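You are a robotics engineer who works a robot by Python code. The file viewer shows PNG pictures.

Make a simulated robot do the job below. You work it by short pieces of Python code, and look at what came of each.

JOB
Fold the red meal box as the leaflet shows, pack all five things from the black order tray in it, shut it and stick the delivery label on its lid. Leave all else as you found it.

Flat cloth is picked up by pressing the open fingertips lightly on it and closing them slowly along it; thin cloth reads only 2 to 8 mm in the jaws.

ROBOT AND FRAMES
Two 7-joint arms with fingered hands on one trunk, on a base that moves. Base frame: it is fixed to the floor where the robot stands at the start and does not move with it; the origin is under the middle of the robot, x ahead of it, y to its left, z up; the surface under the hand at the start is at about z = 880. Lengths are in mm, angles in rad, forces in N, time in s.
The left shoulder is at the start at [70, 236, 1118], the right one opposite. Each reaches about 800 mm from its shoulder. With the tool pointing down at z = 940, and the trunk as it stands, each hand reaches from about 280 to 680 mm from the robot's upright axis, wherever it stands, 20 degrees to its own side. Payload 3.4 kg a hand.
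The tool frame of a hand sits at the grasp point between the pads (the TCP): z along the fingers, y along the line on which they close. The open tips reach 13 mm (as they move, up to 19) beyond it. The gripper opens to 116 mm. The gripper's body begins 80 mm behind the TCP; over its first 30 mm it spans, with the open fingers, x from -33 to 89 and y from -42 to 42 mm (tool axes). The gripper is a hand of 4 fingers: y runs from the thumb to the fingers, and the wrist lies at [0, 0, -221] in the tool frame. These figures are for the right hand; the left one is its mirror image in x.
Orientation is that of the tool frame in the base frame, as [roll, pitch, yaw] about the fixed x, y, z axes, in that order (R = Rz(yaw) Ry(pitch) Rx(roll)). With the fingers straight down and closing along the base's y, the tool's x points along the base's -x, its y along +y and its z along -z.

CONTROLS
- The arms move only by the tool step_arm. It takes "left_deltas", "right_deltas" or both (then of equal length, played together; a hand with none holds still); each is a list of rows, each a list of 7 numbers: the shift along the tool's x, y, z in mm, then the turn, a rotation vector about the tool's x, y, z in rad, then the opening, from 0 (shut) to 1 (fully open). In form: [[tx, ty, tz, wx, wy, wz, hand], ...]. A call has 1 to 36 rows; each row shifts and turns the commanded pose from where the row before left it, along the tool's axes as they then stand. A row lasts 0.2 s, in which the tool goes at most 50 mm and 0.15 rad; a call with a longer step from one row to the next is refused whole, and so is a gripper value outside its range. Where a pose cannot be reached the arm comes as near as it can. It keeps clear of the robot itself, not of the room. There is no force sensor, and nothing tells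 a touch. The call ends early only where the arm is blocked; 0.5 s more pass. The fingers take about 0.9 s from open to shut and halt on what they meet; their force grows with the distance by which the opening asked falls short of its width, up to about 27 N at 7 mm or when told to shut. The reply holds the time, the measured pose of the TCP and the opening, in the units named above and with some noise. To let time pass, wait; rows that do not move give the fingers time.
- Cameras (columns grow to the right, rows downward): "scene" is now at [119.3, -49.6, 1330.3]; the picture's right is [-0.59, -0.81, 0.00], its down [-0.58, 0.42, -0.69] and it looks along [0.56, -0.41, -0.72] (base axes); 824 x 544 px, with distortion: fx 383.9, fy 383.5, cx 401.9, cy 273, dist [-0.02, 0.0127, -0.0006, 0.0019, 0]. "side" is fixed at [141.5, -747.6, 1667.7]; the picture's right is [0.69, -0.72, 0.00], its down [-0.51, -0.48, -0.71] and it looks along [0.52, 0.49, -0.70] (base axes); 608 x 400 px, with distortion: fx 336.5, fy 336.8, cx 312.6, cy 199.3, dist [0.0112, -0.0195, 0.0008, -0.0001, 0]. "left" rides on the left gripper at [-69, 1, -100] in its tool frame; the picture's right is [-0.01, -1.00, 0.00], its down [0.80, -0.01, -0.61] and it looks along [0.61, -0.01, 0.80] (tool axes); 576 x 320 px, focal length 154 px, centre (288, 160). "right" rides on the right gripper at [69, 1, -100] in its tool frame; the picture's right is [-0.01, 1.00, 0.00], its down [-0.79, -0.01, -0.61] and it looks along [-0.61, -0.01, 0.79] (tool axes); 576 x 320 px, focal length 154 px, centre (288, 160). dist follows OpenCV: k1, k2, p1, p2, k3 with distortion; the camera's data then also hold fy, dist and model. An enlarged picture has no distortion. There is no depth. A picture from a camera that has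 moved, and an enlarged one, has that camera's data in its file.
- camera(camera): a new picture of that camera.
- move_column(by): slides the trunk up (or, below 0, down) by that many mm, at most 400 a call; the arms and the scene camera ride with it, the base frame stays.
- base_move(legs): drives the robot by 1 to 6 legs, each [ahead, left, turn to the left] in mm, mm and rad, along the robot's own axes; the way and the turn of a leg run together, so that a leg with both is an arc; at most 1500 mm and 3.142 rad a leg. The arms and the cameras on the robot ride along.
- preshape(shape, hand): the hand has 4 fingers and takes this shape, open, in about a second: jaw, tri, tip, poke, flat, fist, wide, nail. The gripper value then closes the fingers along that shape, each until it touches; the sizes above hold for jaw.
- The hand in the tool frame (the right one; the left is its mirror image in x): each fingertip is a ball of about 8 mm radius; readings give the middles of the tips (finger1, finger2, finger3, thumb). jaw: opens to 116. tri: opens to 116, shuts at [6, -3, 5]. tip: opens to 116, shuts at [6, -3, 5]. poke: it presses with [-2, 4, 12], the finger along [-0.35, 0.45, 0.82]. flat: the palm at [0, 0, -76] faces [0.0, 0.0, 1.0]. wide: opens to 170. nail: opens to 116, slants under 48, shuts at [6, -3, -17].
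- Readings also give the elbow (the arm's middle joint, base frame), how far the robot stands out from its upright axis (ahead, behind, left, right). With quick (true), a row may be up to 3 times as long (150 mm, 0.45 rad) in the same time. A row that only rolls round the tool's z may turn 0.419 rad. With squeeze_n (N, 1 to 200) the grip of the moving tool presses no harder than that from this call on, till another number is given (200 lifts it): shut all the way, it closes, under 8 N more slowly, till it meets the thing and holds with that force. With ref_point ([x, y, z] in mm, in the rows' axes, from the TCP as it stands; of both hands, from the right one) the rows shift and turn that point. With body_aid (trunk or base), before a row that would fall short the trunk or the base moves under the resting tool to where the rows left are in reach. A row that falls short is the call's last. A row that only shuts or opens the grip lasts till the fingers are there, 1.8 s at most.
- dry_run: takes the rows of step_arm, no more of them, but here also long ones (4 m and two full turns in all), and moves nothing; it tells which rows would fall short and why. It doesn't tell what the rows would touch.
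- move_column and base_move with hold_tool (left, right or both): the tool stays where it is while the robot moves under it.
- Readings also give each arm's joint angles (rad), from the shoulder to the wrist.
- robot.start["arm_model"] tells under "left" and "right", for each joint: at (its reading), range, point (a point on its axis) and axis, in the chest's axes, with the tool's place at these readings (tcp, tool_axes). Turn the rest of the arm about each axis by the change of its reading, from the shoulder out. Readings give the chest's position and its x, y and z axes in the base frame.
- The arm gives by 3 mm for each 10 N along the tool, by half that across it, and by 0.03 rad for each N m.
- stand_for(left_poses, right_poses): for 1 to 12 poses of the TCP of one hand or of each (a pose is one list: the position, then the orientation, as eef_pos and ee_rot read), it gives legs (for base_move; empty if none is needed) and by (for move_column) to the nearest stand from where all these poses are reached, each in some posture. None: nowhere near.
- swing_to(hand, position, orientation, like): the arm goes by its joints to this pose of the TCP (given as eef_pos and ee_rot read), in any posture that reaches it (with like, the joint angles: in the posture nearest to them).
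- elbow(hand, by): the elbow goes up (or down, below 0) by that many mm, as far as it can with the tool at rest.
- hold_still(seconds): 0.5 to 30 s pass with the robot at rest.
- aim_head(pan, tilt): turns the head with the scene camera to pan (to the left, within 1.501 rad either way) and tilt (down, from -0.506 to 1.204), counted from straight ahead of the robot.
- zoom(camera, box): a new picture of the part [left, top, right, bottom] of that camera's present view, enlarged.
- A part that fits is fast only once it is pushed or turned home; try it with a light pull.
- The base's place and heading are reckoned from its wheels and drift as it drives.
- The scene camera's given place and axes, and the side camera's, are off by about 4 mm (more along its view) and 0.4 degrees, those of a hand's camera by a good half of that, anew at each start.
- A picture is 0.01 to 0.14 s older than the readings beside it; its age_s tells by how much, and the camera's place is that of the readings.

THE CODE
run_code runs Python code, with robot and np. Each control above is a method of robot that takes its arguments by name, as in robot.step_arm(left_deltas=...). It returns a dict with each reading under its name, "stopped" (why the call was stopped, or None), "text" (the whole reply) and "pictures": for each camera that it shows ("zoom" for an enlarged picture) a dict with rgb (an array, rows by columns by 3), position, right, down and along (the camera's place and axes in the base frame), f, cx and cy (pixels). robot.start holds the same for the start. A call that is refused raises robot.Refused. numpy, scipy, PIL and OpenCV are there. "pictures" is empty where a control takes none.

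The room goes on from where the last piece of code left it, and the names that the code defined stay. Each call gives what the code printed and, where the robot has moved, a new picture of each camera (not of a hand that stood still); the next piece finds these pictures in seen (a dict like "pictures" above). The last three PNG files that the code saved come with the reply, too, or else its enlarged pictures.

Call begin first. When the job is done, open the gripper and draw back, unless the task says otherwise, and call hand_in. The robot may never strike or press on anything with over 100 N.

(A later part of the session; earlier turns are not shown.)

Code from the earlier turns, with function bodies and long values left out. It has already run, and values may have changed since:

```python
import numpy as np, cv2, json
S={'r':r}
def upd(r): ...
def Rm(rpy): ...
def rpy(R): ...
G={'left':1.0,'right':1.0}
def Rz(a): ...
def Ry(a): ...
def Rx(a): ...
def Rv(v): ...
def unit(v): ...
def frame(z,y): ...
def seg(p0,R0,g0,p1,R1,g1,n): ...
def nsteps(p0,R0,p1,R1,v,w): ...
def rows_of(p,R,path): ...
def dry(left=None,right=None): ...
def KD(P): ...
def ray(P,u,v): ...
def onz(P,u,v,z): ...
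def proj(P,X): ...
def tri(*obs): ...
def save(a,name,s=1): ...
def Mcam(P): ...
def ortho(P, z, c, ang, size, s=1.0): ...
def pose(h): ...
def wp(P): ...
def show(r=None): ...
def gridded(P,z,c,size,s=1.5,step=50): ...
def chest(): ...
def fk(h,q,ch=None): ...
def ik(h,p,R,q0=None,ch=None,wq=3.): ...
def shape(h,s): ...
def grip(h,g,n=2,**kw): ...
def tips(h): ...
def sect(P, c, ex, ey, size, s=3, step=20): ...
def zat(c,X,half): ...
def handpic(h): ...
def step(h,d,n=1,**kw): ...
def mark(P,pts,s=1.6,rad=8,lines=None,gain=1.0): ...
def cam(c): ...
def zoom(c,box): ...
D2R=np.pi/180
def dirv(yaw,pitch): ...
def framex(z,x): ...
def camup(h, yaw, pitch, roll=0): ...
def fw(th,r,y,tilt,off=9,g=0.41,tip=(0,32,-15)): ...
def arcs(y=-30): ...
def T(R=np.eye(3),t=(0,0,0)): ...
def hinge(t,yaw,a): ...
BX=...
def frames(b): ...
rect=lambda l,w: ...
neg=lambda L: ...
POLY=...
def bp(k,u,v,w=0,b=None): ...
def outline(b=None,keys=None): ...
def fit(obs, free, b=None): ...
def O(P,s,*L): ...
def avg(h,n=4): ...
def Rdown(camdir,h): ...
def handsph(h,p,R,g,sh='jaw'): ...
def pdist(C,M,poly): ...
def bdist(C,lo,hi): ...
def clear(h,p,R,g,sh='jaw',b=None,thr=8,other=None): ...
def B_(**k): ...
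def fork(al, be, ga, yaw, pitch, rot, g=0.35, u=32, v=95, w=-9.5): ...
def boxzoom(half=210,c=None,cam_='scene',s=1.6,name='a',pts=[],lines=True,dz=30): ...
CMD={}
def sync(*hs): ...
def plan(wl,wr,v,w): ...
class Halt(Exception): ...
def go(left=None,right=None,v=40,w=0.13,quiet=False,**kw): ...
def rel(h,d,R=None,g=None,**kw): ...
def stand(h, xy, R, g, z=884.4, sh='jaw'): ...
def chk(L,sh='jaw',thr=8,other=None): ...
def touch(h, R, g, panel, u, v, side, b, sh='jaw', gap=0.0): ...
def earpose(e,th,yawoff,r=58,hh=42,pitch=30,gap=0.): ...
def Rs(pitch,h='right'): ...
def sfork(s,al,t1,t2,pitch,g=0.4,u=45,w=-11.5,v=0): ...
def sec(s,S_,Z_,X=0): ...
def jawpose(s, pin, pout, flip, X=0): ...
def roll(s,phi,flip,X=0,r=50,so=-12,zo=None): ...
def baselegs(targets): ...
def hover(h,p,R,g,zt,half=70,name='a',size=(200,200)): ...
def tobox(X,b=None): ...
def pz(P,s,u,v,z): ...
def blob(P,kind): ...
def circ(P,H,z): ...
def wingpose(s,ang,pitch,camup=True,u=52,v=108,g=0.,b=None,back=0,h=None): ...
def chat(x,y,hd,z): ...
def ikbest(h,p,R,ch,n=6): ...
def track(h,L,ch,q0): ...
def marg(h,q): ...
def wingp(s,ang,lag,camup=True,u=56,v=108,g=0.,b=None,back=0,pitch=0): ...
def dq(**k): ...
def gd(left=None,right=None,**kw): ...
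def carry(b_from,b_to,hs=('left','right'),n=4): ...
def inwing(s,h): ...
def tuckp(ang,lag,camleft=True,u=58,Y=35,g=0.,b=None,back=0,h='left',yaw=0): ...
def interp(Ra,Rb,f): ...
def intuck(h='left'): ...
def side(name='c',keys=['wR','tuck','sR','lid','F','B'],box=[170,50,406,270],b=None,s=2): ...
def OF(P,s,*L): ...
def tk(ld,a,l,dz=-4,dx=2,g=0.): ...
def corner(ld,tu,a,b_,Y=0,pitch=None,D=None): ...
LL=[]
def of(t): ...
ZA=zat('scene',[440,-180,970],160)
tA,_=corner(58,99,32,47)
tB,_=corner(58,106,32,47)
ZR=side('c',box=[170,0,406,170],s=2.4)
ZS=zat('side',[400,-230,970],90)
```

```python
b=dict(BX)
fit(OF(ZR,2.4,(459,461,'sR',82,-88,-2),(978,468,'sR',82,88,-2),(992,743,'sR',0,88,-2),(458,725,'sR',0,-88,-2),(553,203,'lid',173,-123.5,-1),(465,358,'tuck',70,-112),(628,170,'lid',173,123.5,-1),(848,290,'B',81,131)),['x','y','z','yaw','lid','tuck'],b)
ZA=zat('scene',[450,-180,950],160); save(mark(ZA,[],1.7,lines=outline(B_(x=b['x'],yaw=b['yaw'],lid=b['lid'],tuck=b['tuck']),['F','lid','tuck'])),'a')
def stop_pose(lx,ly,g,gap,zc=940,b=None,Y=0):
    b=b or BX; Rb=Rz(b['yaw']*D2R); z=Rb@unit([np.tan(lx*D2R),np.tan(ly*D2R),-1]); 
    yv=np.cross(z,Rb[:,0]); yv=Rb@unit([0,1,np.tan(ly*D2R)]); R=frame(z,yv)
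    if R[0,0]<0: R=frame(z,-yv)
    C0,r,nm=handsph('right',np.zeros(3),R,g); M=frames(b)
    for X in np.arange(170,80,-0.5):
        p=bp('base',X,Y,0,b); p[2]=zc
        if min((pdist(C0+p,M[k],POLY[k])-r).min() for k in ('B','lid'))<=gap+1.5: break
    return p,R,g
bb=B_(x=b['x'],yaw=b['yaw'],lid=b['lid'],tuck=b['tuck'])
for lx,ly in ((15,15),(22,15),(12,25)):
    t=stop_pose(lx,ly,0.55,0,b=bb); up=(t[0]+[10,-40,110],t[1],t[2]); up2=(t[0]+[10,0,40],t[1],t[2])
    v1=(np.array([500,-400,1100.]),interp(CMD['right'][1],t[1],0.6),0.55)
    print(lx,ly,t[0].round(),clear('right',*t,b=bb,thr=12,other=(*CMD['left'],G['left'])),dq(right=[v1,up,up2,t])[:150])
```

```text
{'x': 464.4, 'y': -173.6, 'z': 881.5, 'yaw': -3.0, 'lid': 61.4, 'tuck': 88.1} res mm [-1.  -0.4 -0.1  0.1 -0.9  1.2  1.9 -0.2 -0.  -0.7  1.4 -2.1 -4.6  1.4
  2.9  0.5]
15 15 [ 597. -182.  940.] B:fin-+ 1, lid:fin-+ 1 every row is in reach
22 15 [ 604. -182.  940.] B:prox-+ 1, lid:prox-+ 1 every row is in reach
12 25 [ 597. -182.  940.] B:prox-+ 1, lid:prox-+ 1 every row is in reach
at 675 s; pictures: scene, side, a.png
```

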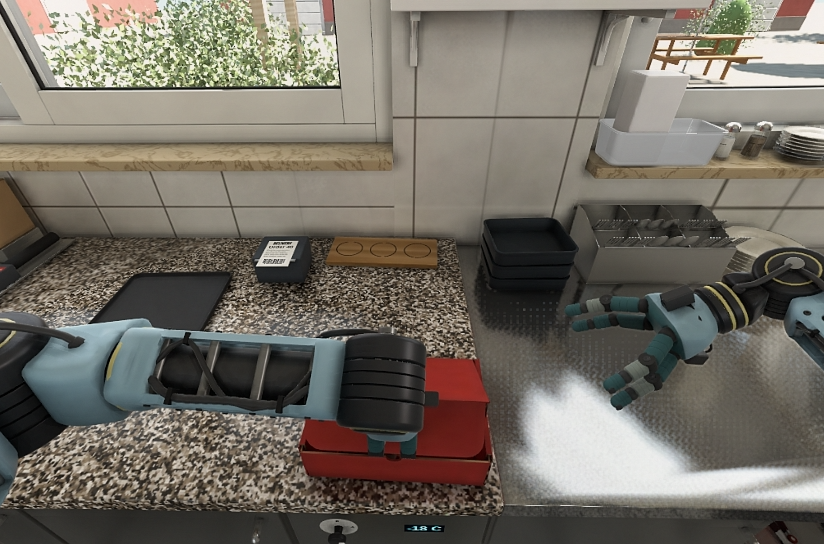

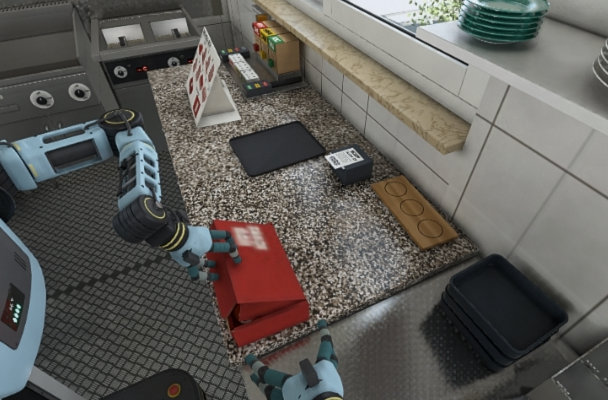

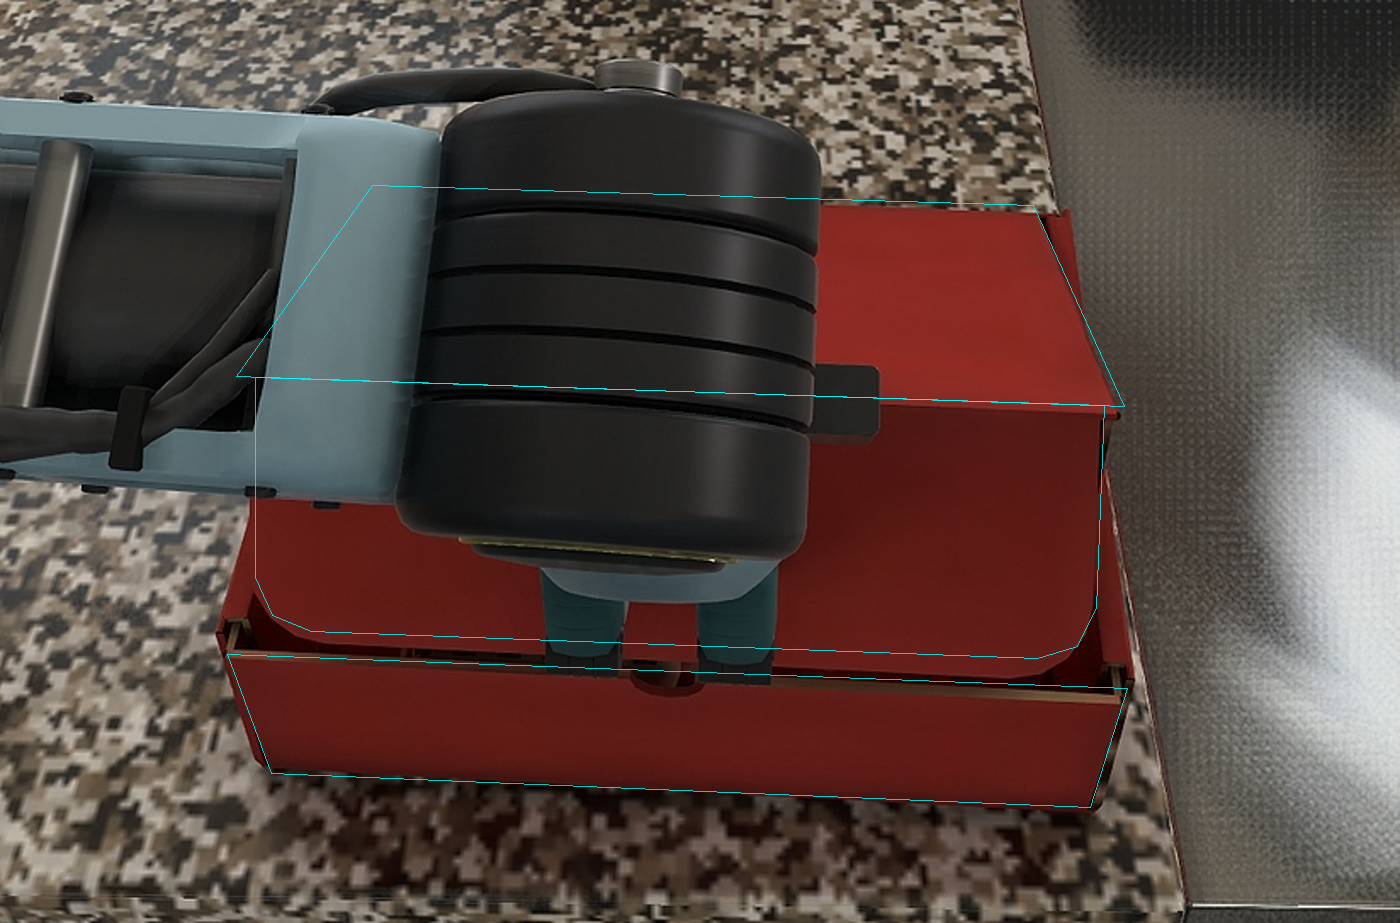

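```python
BX.update(x=464.4,y=-173.6,yaw=-3.0,lid=61.4,tuck=88,z=882.3)
POLY['tuck']=[(0,-118),(60,-118),(71,-113),(75,-102),(75,102),(71,113),(60,118),(0,118)]
tS=stop_pose(15,10,0.55,7,zc=948); print(tS[0].round(1),tS[1].round(2))
up=(tS[0]+[5,-40,110],tS[1],tS[2]); up2=(tS[0]+[3,0,40],tS[1],tS[2])
v1=(np.array([500,-420,1100.]),interp(CMD['right'][1],tS[1],0.6),0.55)
W_=[(*CMD['right'],1.0),v1,up,up2,tS]
for i in range(4):
    for f in (0.25,0.5,0.75,1):
        c_=clear('right',W_[i][0]*(1-f)+W_[i+1][0]*f,interp(W_[i][1],W_[i+1][1],f),0.6,thr=10,other=(*CMD['left'],G['left']))
        if c_: print(i,f,c_)
gd(right=[v1,up,up2],v=25,w=0.12)
gd(right=tS,v=10)
ZS=zat('side',[500,-190,970],130); save(ZS,'b',1.8)
ZR=cam('right'); save(mark(ZR,[],2.2,lines=outline(BX,['B'])),'c')
```

```text
[ 600.2 -180.7  948. ] [[ 0.96 -0.05  0.26]
 [-0.09 -0.98  0.15]
 [ 0.25 -0.17 -0.95]]
3 1 B:fin-+ 8, lid:fin-+ 8
right at [ 601.5 -178.1  985.6] err [-1.7  2.6 -2.4] rot 0.008 w 63.7 q [ 1.35 -0.04 -1.22  0.68 -2.04  1.31 -0.83]
right at [ 599.  -179.3  947.1] err [-1.2  1.4 -0.9] rot 0.008 w 63.7 q [ 1.29 -0.06 -1.25  0.64 -2.05  1.23 -0.84]
at 682 s; pictures: scene, right, side, b.png, c.png
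```

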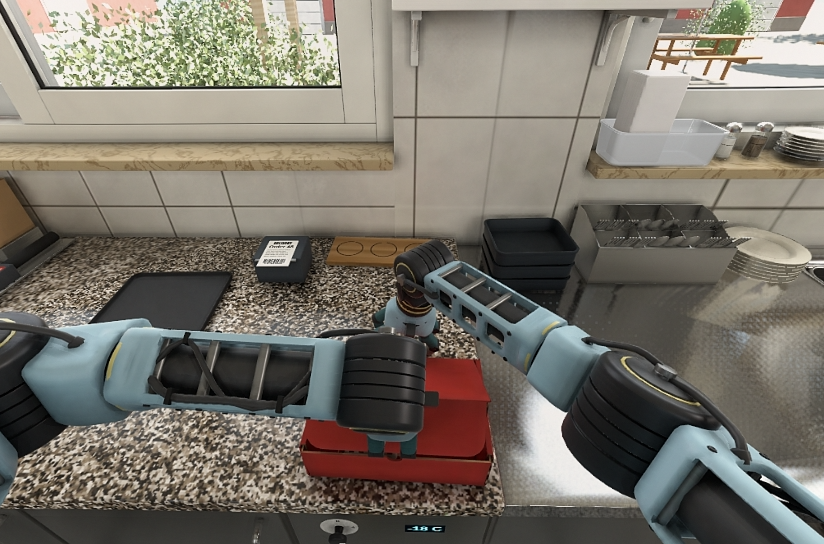

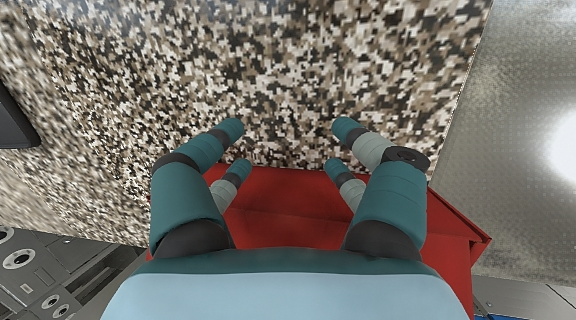

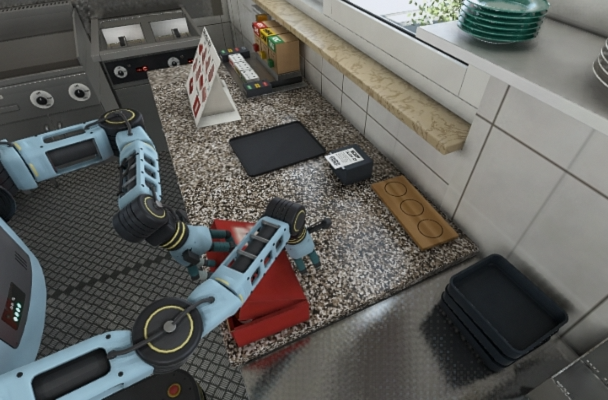

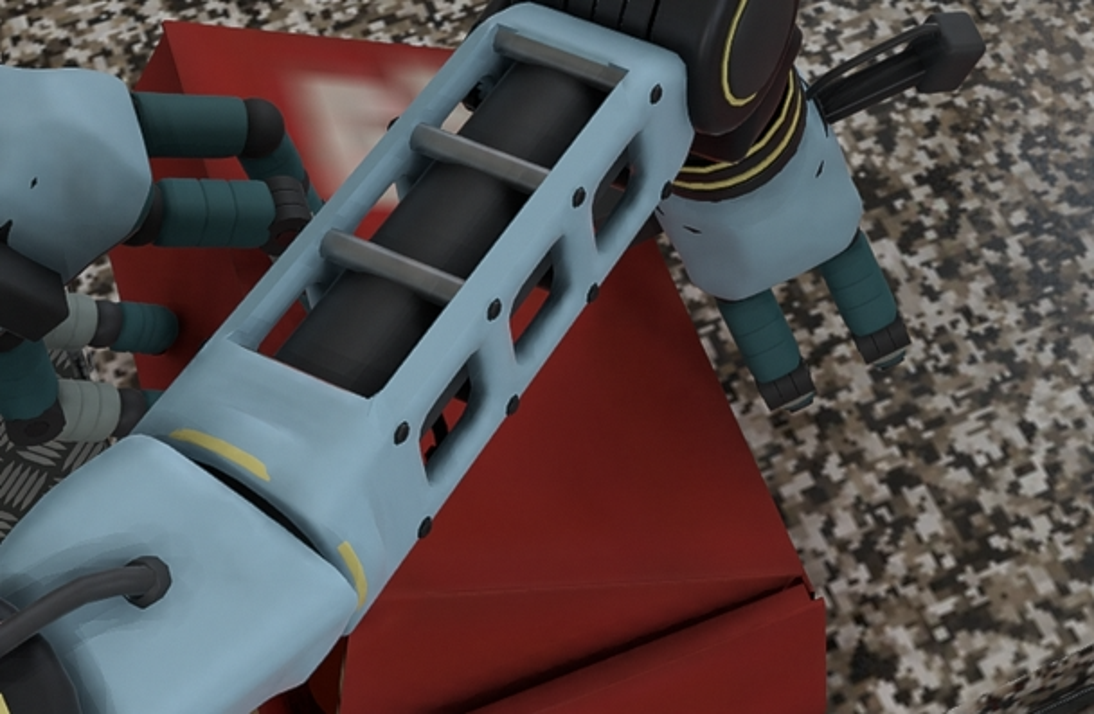

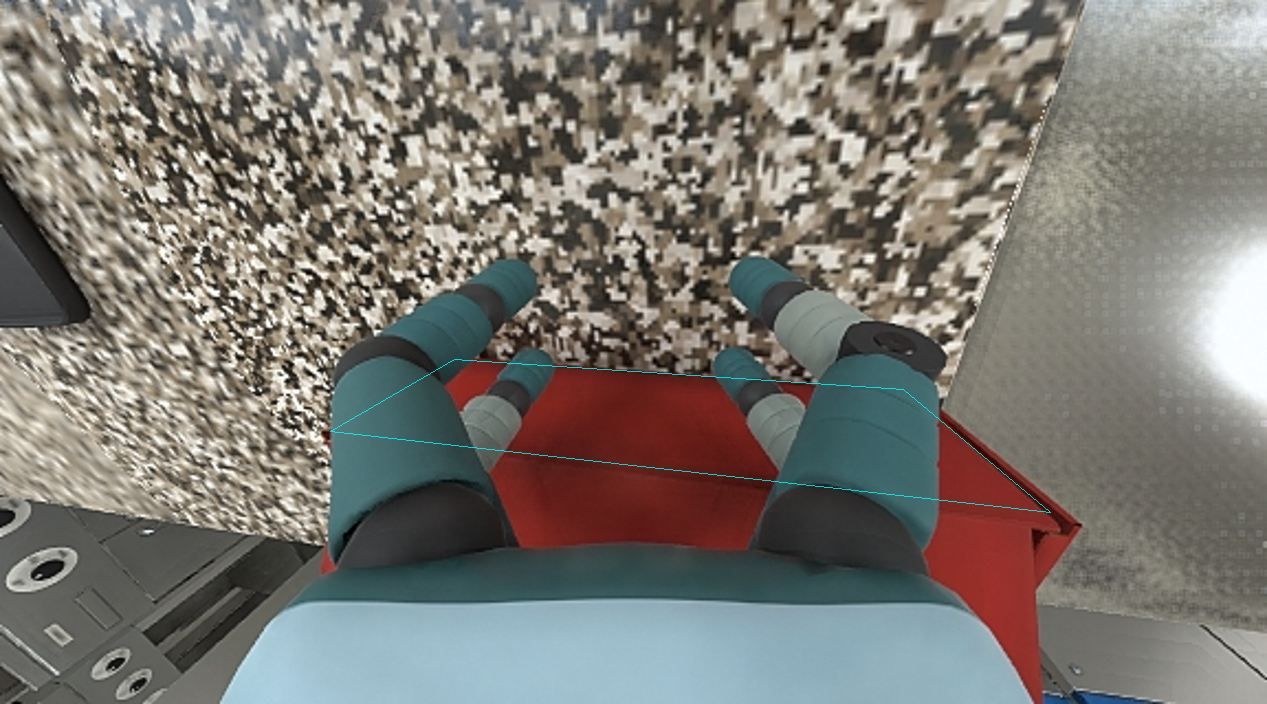

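```python
ex=frames(BX)['base'][:3,0]
gd(right=(tS[0]-ex*20,tS[1],tS[2]),v=4)
BX.update(x=452.5,y=-173,lid=58.5,tuck=104,B=90)
ZA=zat('scene',[400,-180,960],130); save(mark(ZA,[],1.7,lines=outline(BX,['F','lid','tuck'])),'a')
ZS=zat('side',[400,-270,960],80); save(ZS,'b',1.8)
ZL=cam('left'); save(mark(ZL,[],2.2,lines=outline(BX,['tuck','F']),gain=1.3),'c')
```

```text
right at [ 579.1 -180.3  946.4] err [-1.2 -0.6 -1.6] rot 0.010 w 64.2 q [ 1.25  0.05 -1.27  0.87 -2.07  1.28 -0.73]
at 684 s; pictures: scene, right, side, a.png, b.png, c.png
```

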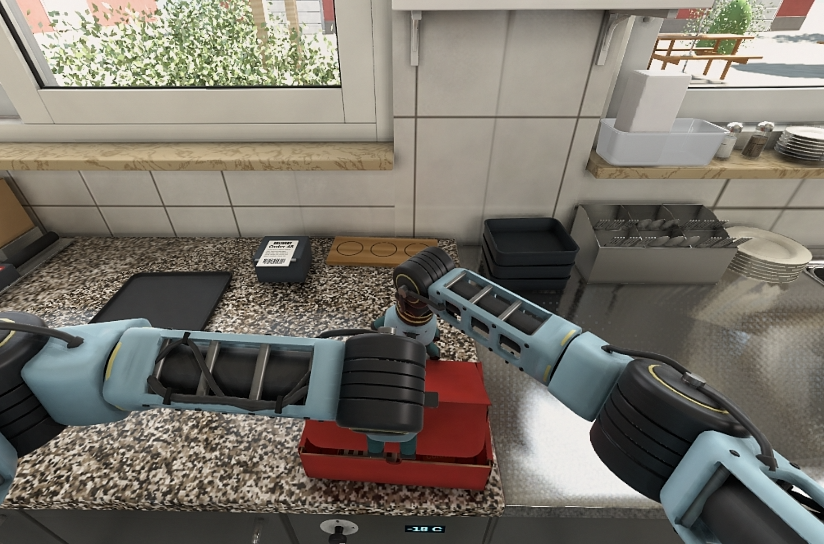

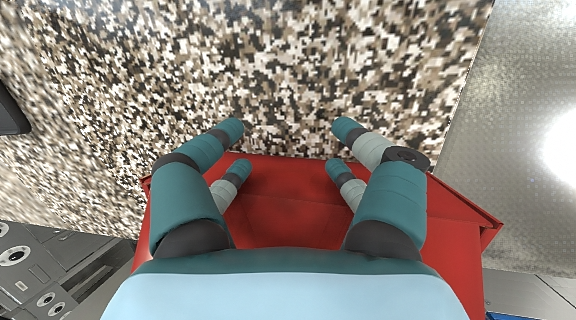

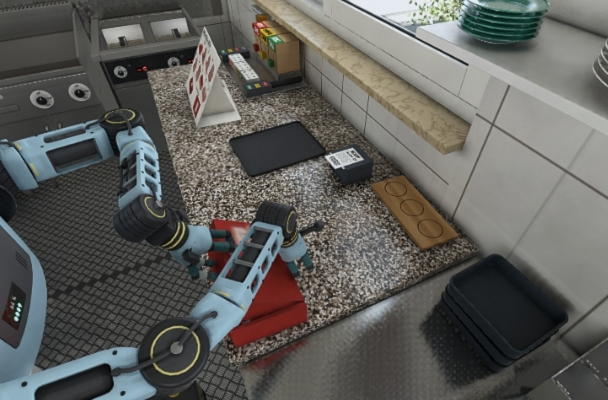

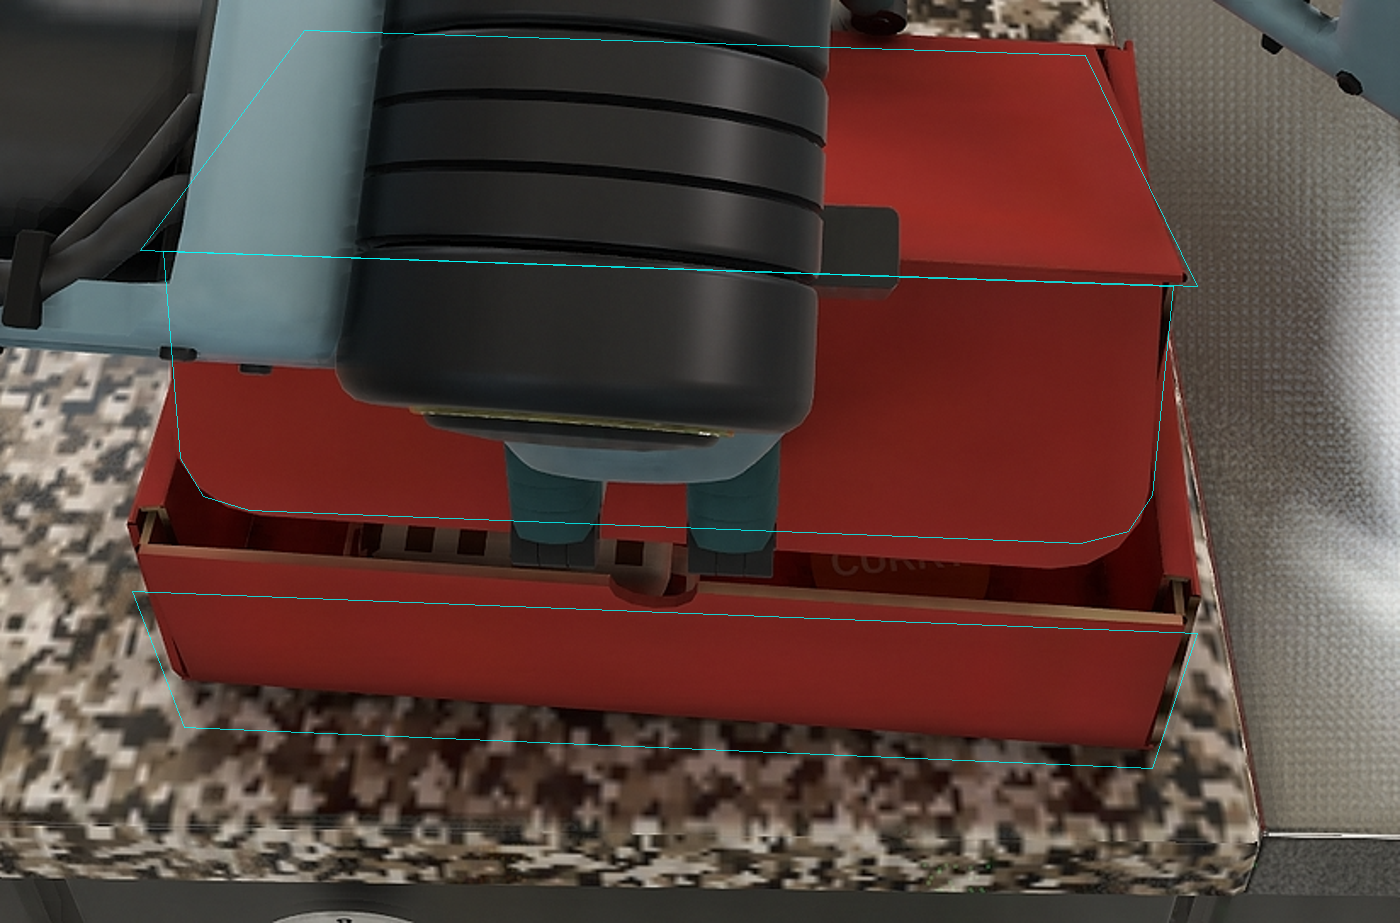

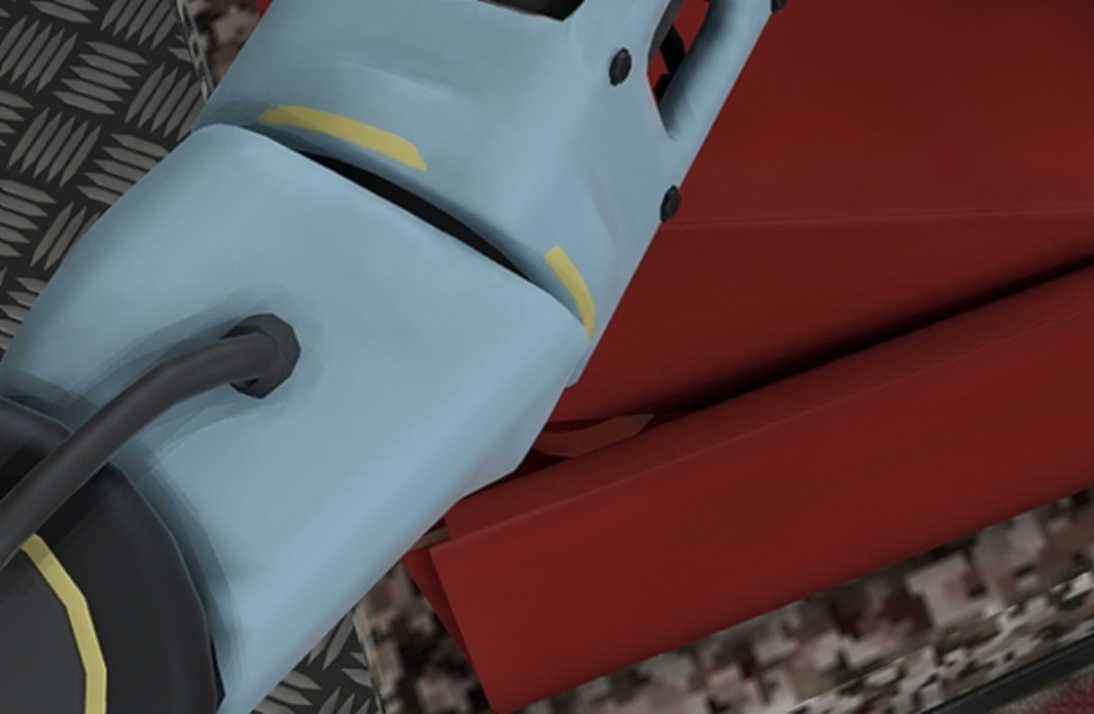

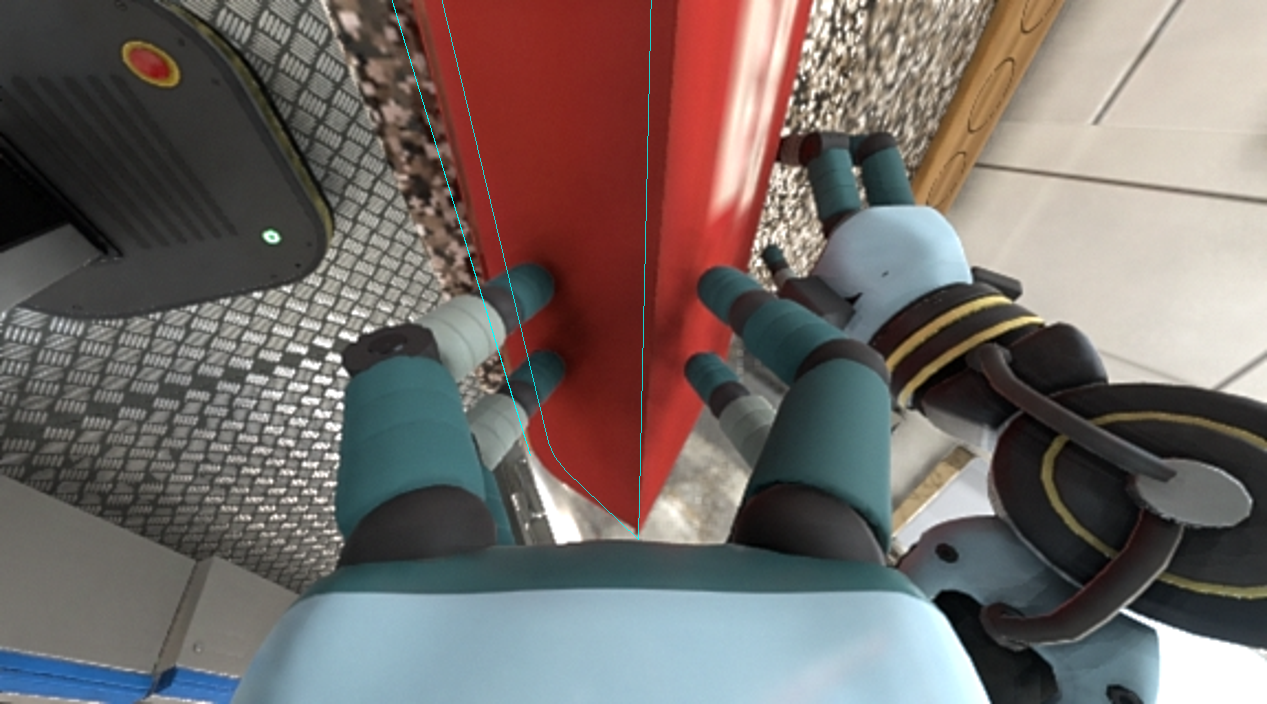

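```python
b=dict(BX)
ob=O(ZA,1.7,(138,548,'F',81,-131),(1185,622,'F',81,131),(181,679,'F',0,-131),(1148,749,'F',0,131),(1188,276,'lid',173,-123.5),(1097,48,'lid',0,-123.5),(262,516,'tuck',75,102),(1075,568,'tuck',75,-102),(1133,43,'sR',82,88,-2))+O(ZL,2.2,(637,528,'lid',173,-123.5,-1),(533,450,'tuck',71,-113,-1))
fit(ob,['x','y','yaw','F','B','lid','tuck'],b)
print('tip',tobox(bp('tuck',75,0,-1.2,b),b).round(1),'wall top inner',tobox(bp('F',81,0,1.2,b),b).round(1),'crease',tobox(bp('tuck',0,0,0,b),b).round(1))
for t in tips('left'): print((np.linalg.inv(frames(b)['tuck'])@np.r_[t,1])[:3].round(1),(np.linalg.inv(frames(b)['lid'])@np.r_[t,1])[:3].round(1))
print([ (np.linalg.inv(frames(b)['B'])@np.r_[t,1])[:3].round(1) for t in tips('right')], clear('right',*pose('right'),0.55,b=b))
save(mark(ZA,[],1.7,lines=outline(b,['F','lid','tuck'])),'a'); save(mark(ZL,[],2.2,lines=outline(b,['tuck','F']),gain=1.3),'c')
```

```text
{'x': 460.9, 'y': -174.7, 'yaw': -4.9, 'F': 85.2, 'B': 88.0, 'lid': 63.4, 'tuck': 93.4} res mm [-0.2 -0.3  0.7  0.1  2.9  0.  -1.3  0.6 -0.3  4.9 -0.4 -3.4 -4.8 -0.2
 -0.2  1.6  0.2  0.4 -0.1  0.5  6.1  3.2]
tip [-94.    0.   96.4] wall top inner [-93.6   0.   80.8] crease [-61.    0.  163.8]
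[ 36.6  16.6 -10.7] [181.5  16.6  37.2]
[ 36.9 -21.8 -10.5] [181.3 -21.8  37.4]
[-16.1 -20.2  26.8] [147.2 -20.2 -17.7]
[-16.8  18.   25.8] [148.3  18.  -18.3]
[array([ 59.5, -35.1, -49.6]), array([ 49.1, -34.1, -12.9]), array([ 61.7,  44.6, -10.1]), array([ 73. ,  44.7, -46. ])] B:fin-+ -8, lid:fin-+ -7
at 684 s; pictures: a.png, c.png
```

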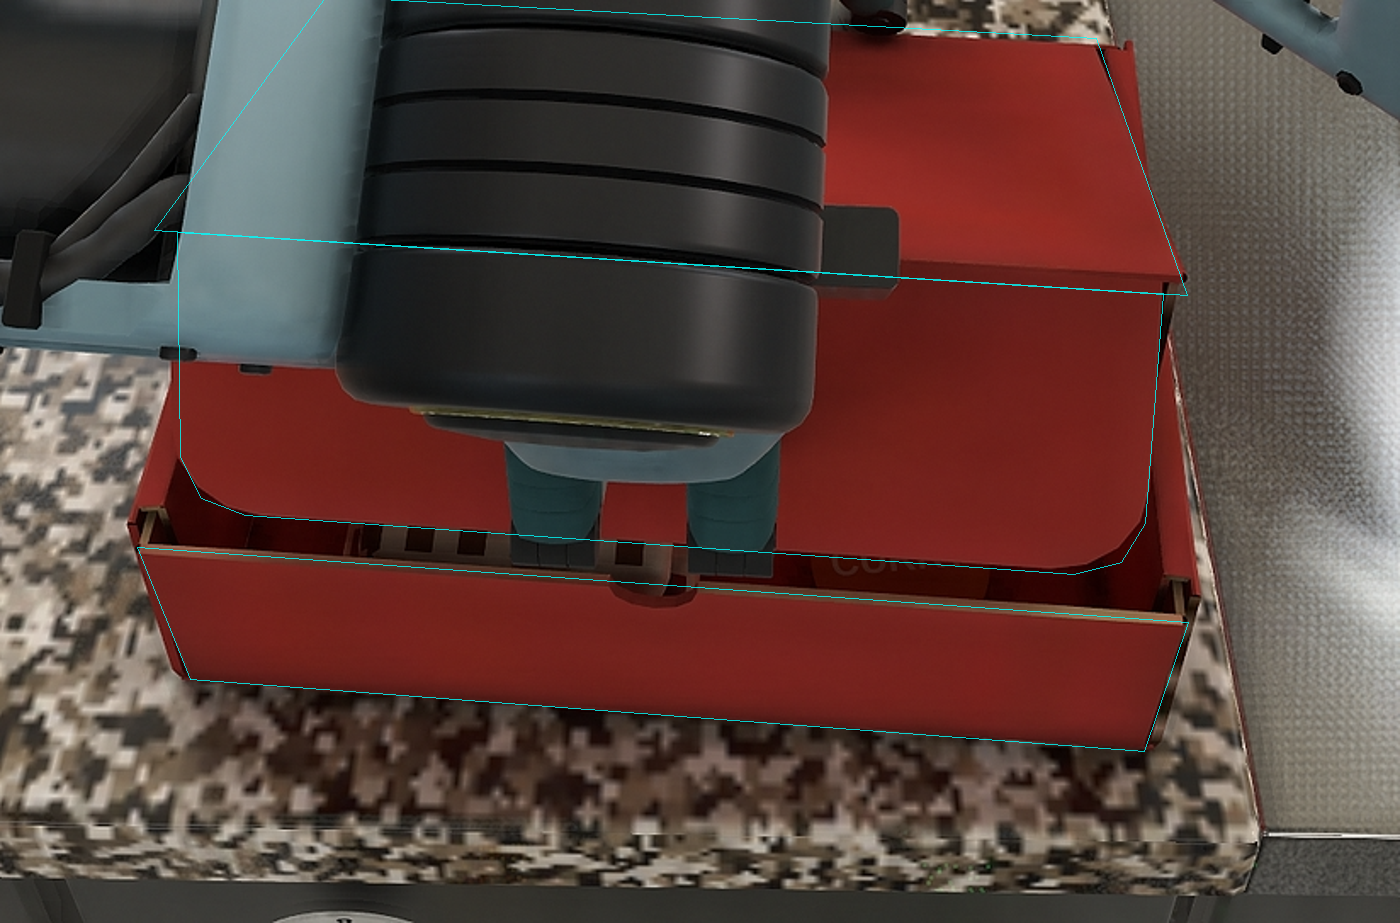

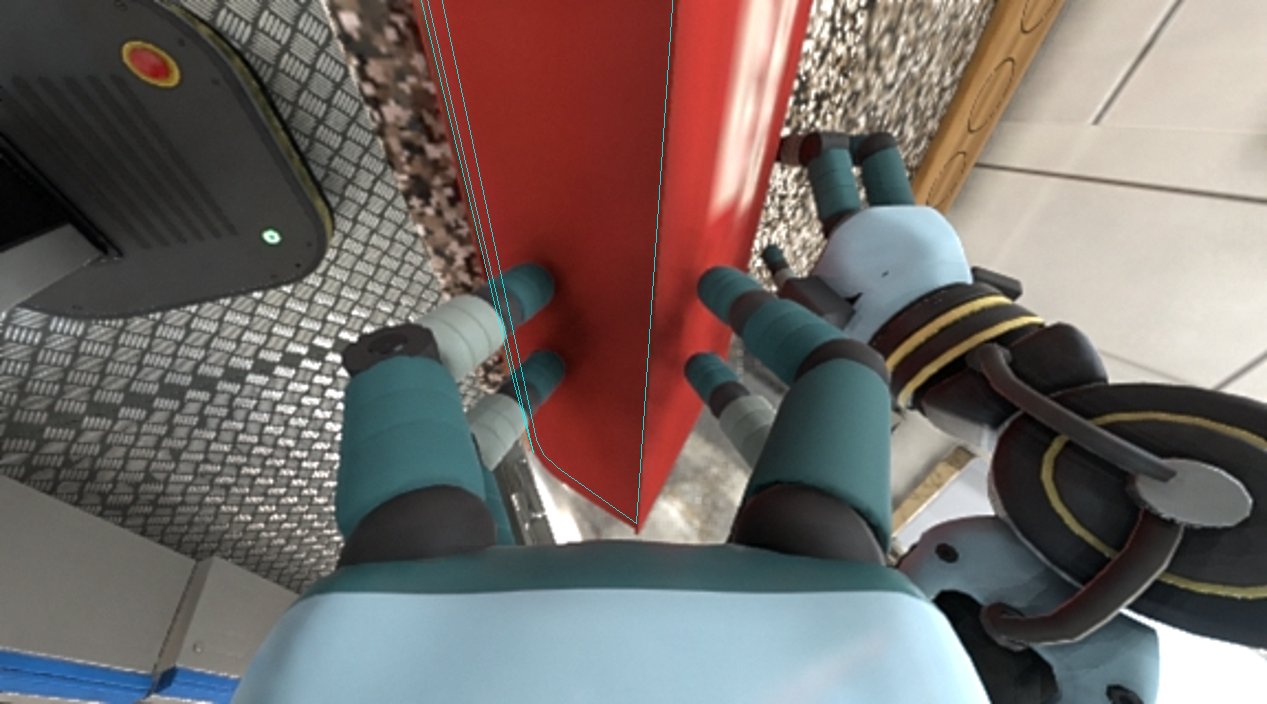

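```python
BX.update({k:b[k] for k in ('x','y','yaw','F')}); BX.update(B=89,lid=61,tuck=103,yaw=-4.5)
ex=frames(BX)['base'][:3,0]
rel('left',ex*7+[0,0,-1],v=3)
ZA=zat('scene',[400,-180,960],130); save(mark(ZA,[],1.7,lines=outline(BX,['F','lid','tuck'])),'a')
ZL=cam('left'); save(mark(ZL,[],2.2,lines=None,gain=1.4),'c')
ZS=zat('side',[400,-100,980],80); save(ZS,'b',1.8)
print(tips('left').round(1),S['r']['left_width'])
```

```text
left at [ 407.4 -171.7 1035.4] err [-1.6 -1.8  0.2] rot 0.011 w 48.8 q [ 1.48  0.42 -1.57  2.05  0.96 -1.58 -1.56]
[[ 382.6 -151.7 1015.8]
 [ 380.3 -189.5 1015. ]
 [ 436.6 -192.7 1047.1]
 [ 439.2 -154.6 1048.1]] 48.8
at 685 s; pictures: scene, left, side, a.png, c.png, b.png
```

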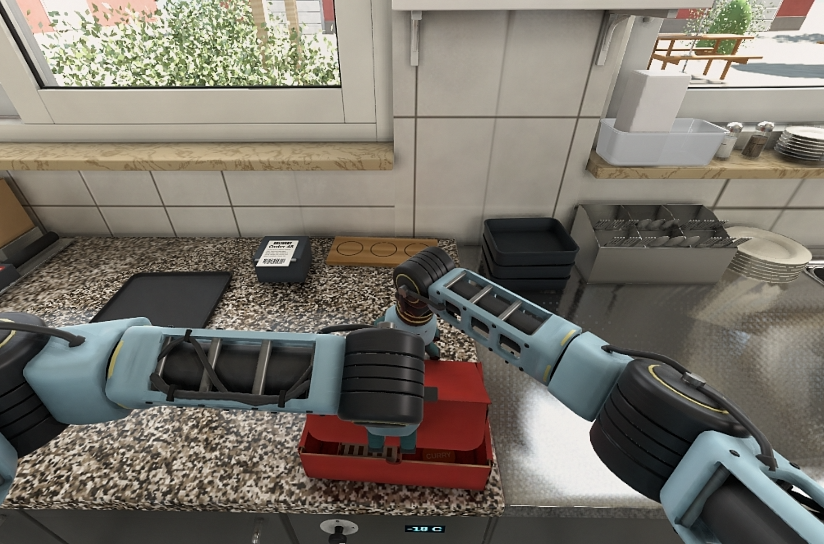

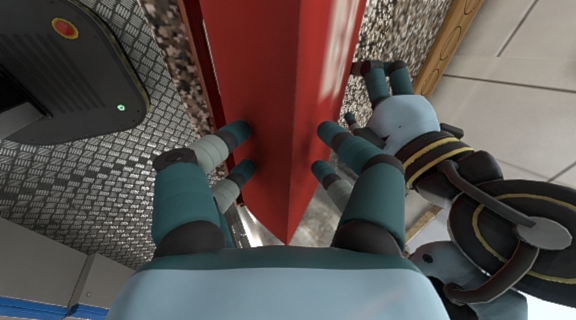

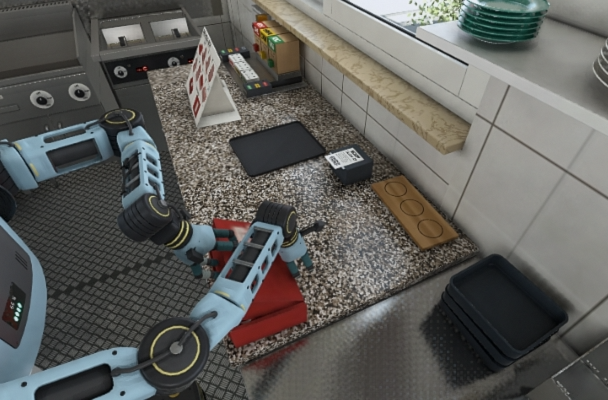

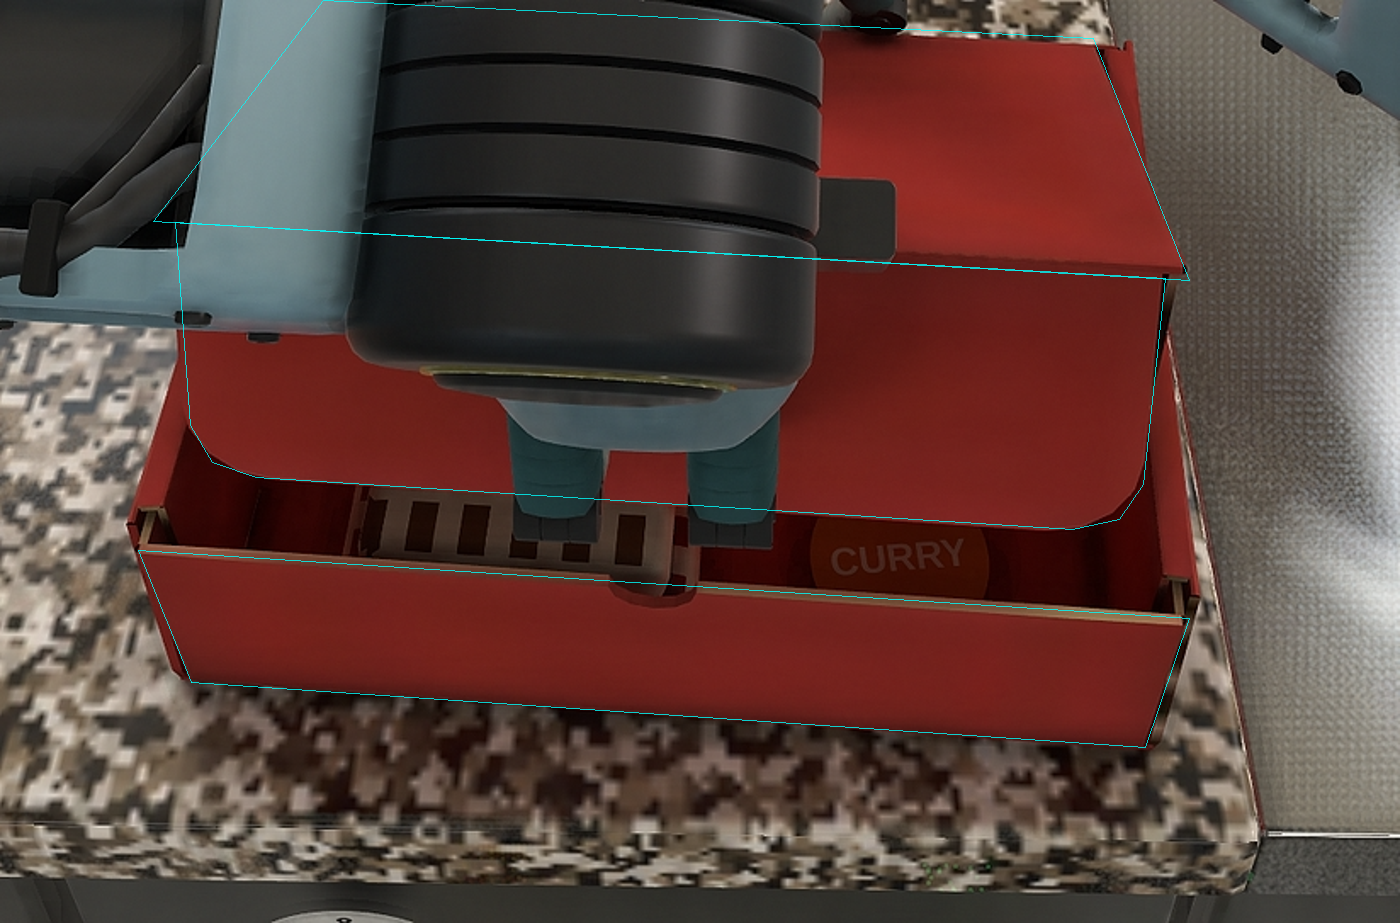

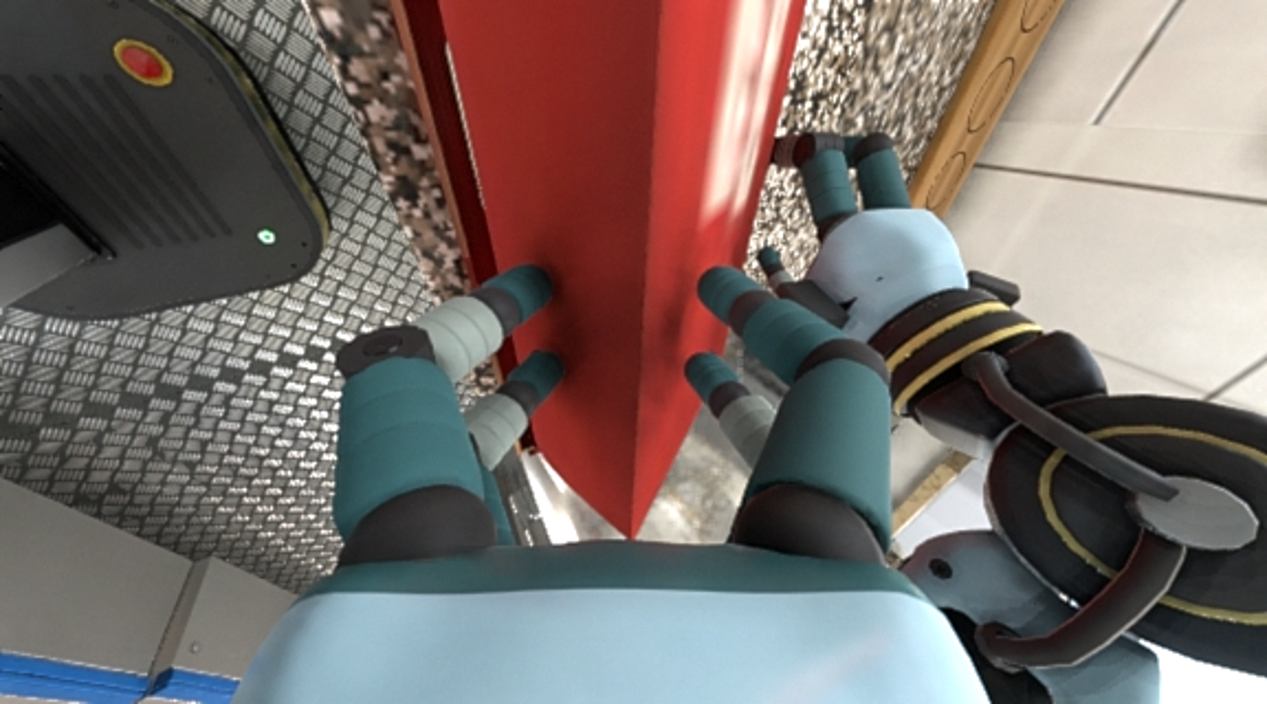

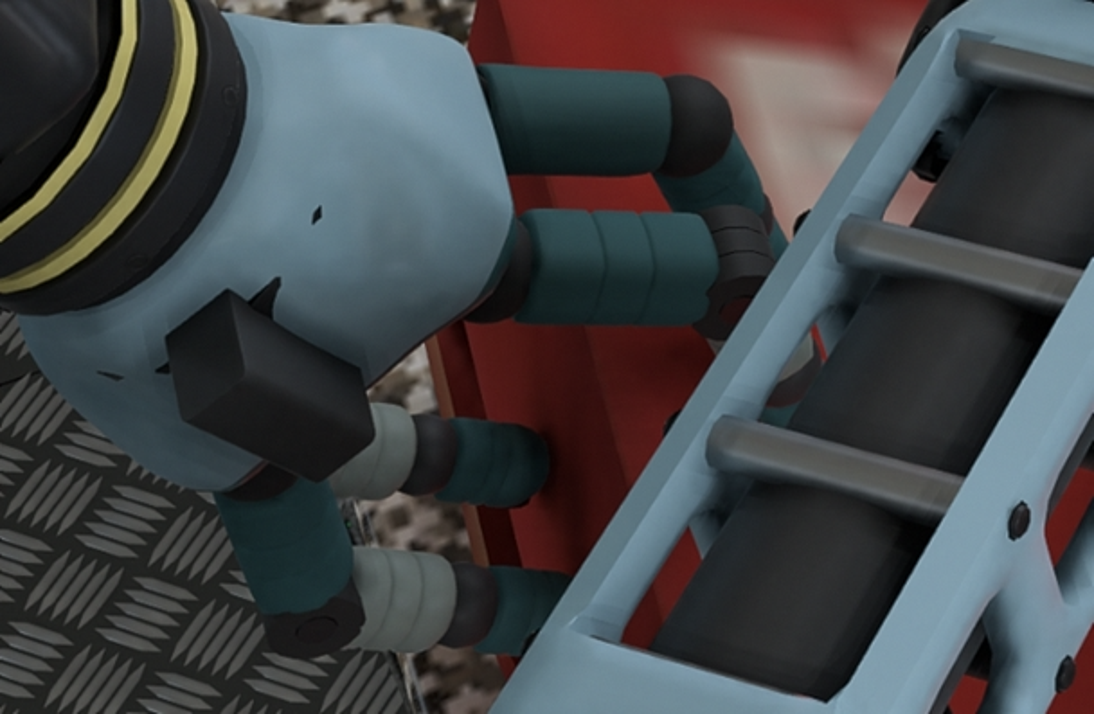

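```python
def swing(h,deg,n=3,g=None):
    M=frames(BX)['lid']; o=M[:3,3]; ay=M[:3,1]; p,R=CMD[h]; out=[]
    for a in np.linspace(0,deg,n+1)[1:]:
        Q=Rv(-ay*a*D2R); out.append((o+Q@(p-o),Q@R,G[h] if g is None else g))
    return out
L=swing('left',10.5); print(L[-1][0].round(1)); print(clear('left',*L[-1],b=B_(lid=71.5),thr=12))
gd(left=L,v=4,w=0.05)
BX.update(lid=71)
ZA=zat('scene',[400,-180,960],130); save(mark(ZA,[],1.7,lines=outline(BX,['F','lid','tuck'])),'a')
ZL=cam('left'); save(mark(ZL,[],2.2,lines=None,gain=1.4),'c')
print(tips('left').round(1),S['r']['left_width'])
```

```text
[ 398.2 -169.  1008.2]
lid:tip-- 7, tuck:tip++ -4
left at [ 396.8 -170.2 1009.2] err [-1.5 -1.2  1. ] rot 0.010 w 47.9 q [ 1.44  0.41 -1.72  2.16  0.65 -1.6  -1.39]
[[ 376.  -149.5  983.8]
 [ 375.4 -187.3  984.6]
 [ 423.4 -191.1 1026.2]
 [ 425.6 -152.9 1026.2]] 47.9
at 687 s; pictures: scene, left, side, a.png, c.png
```

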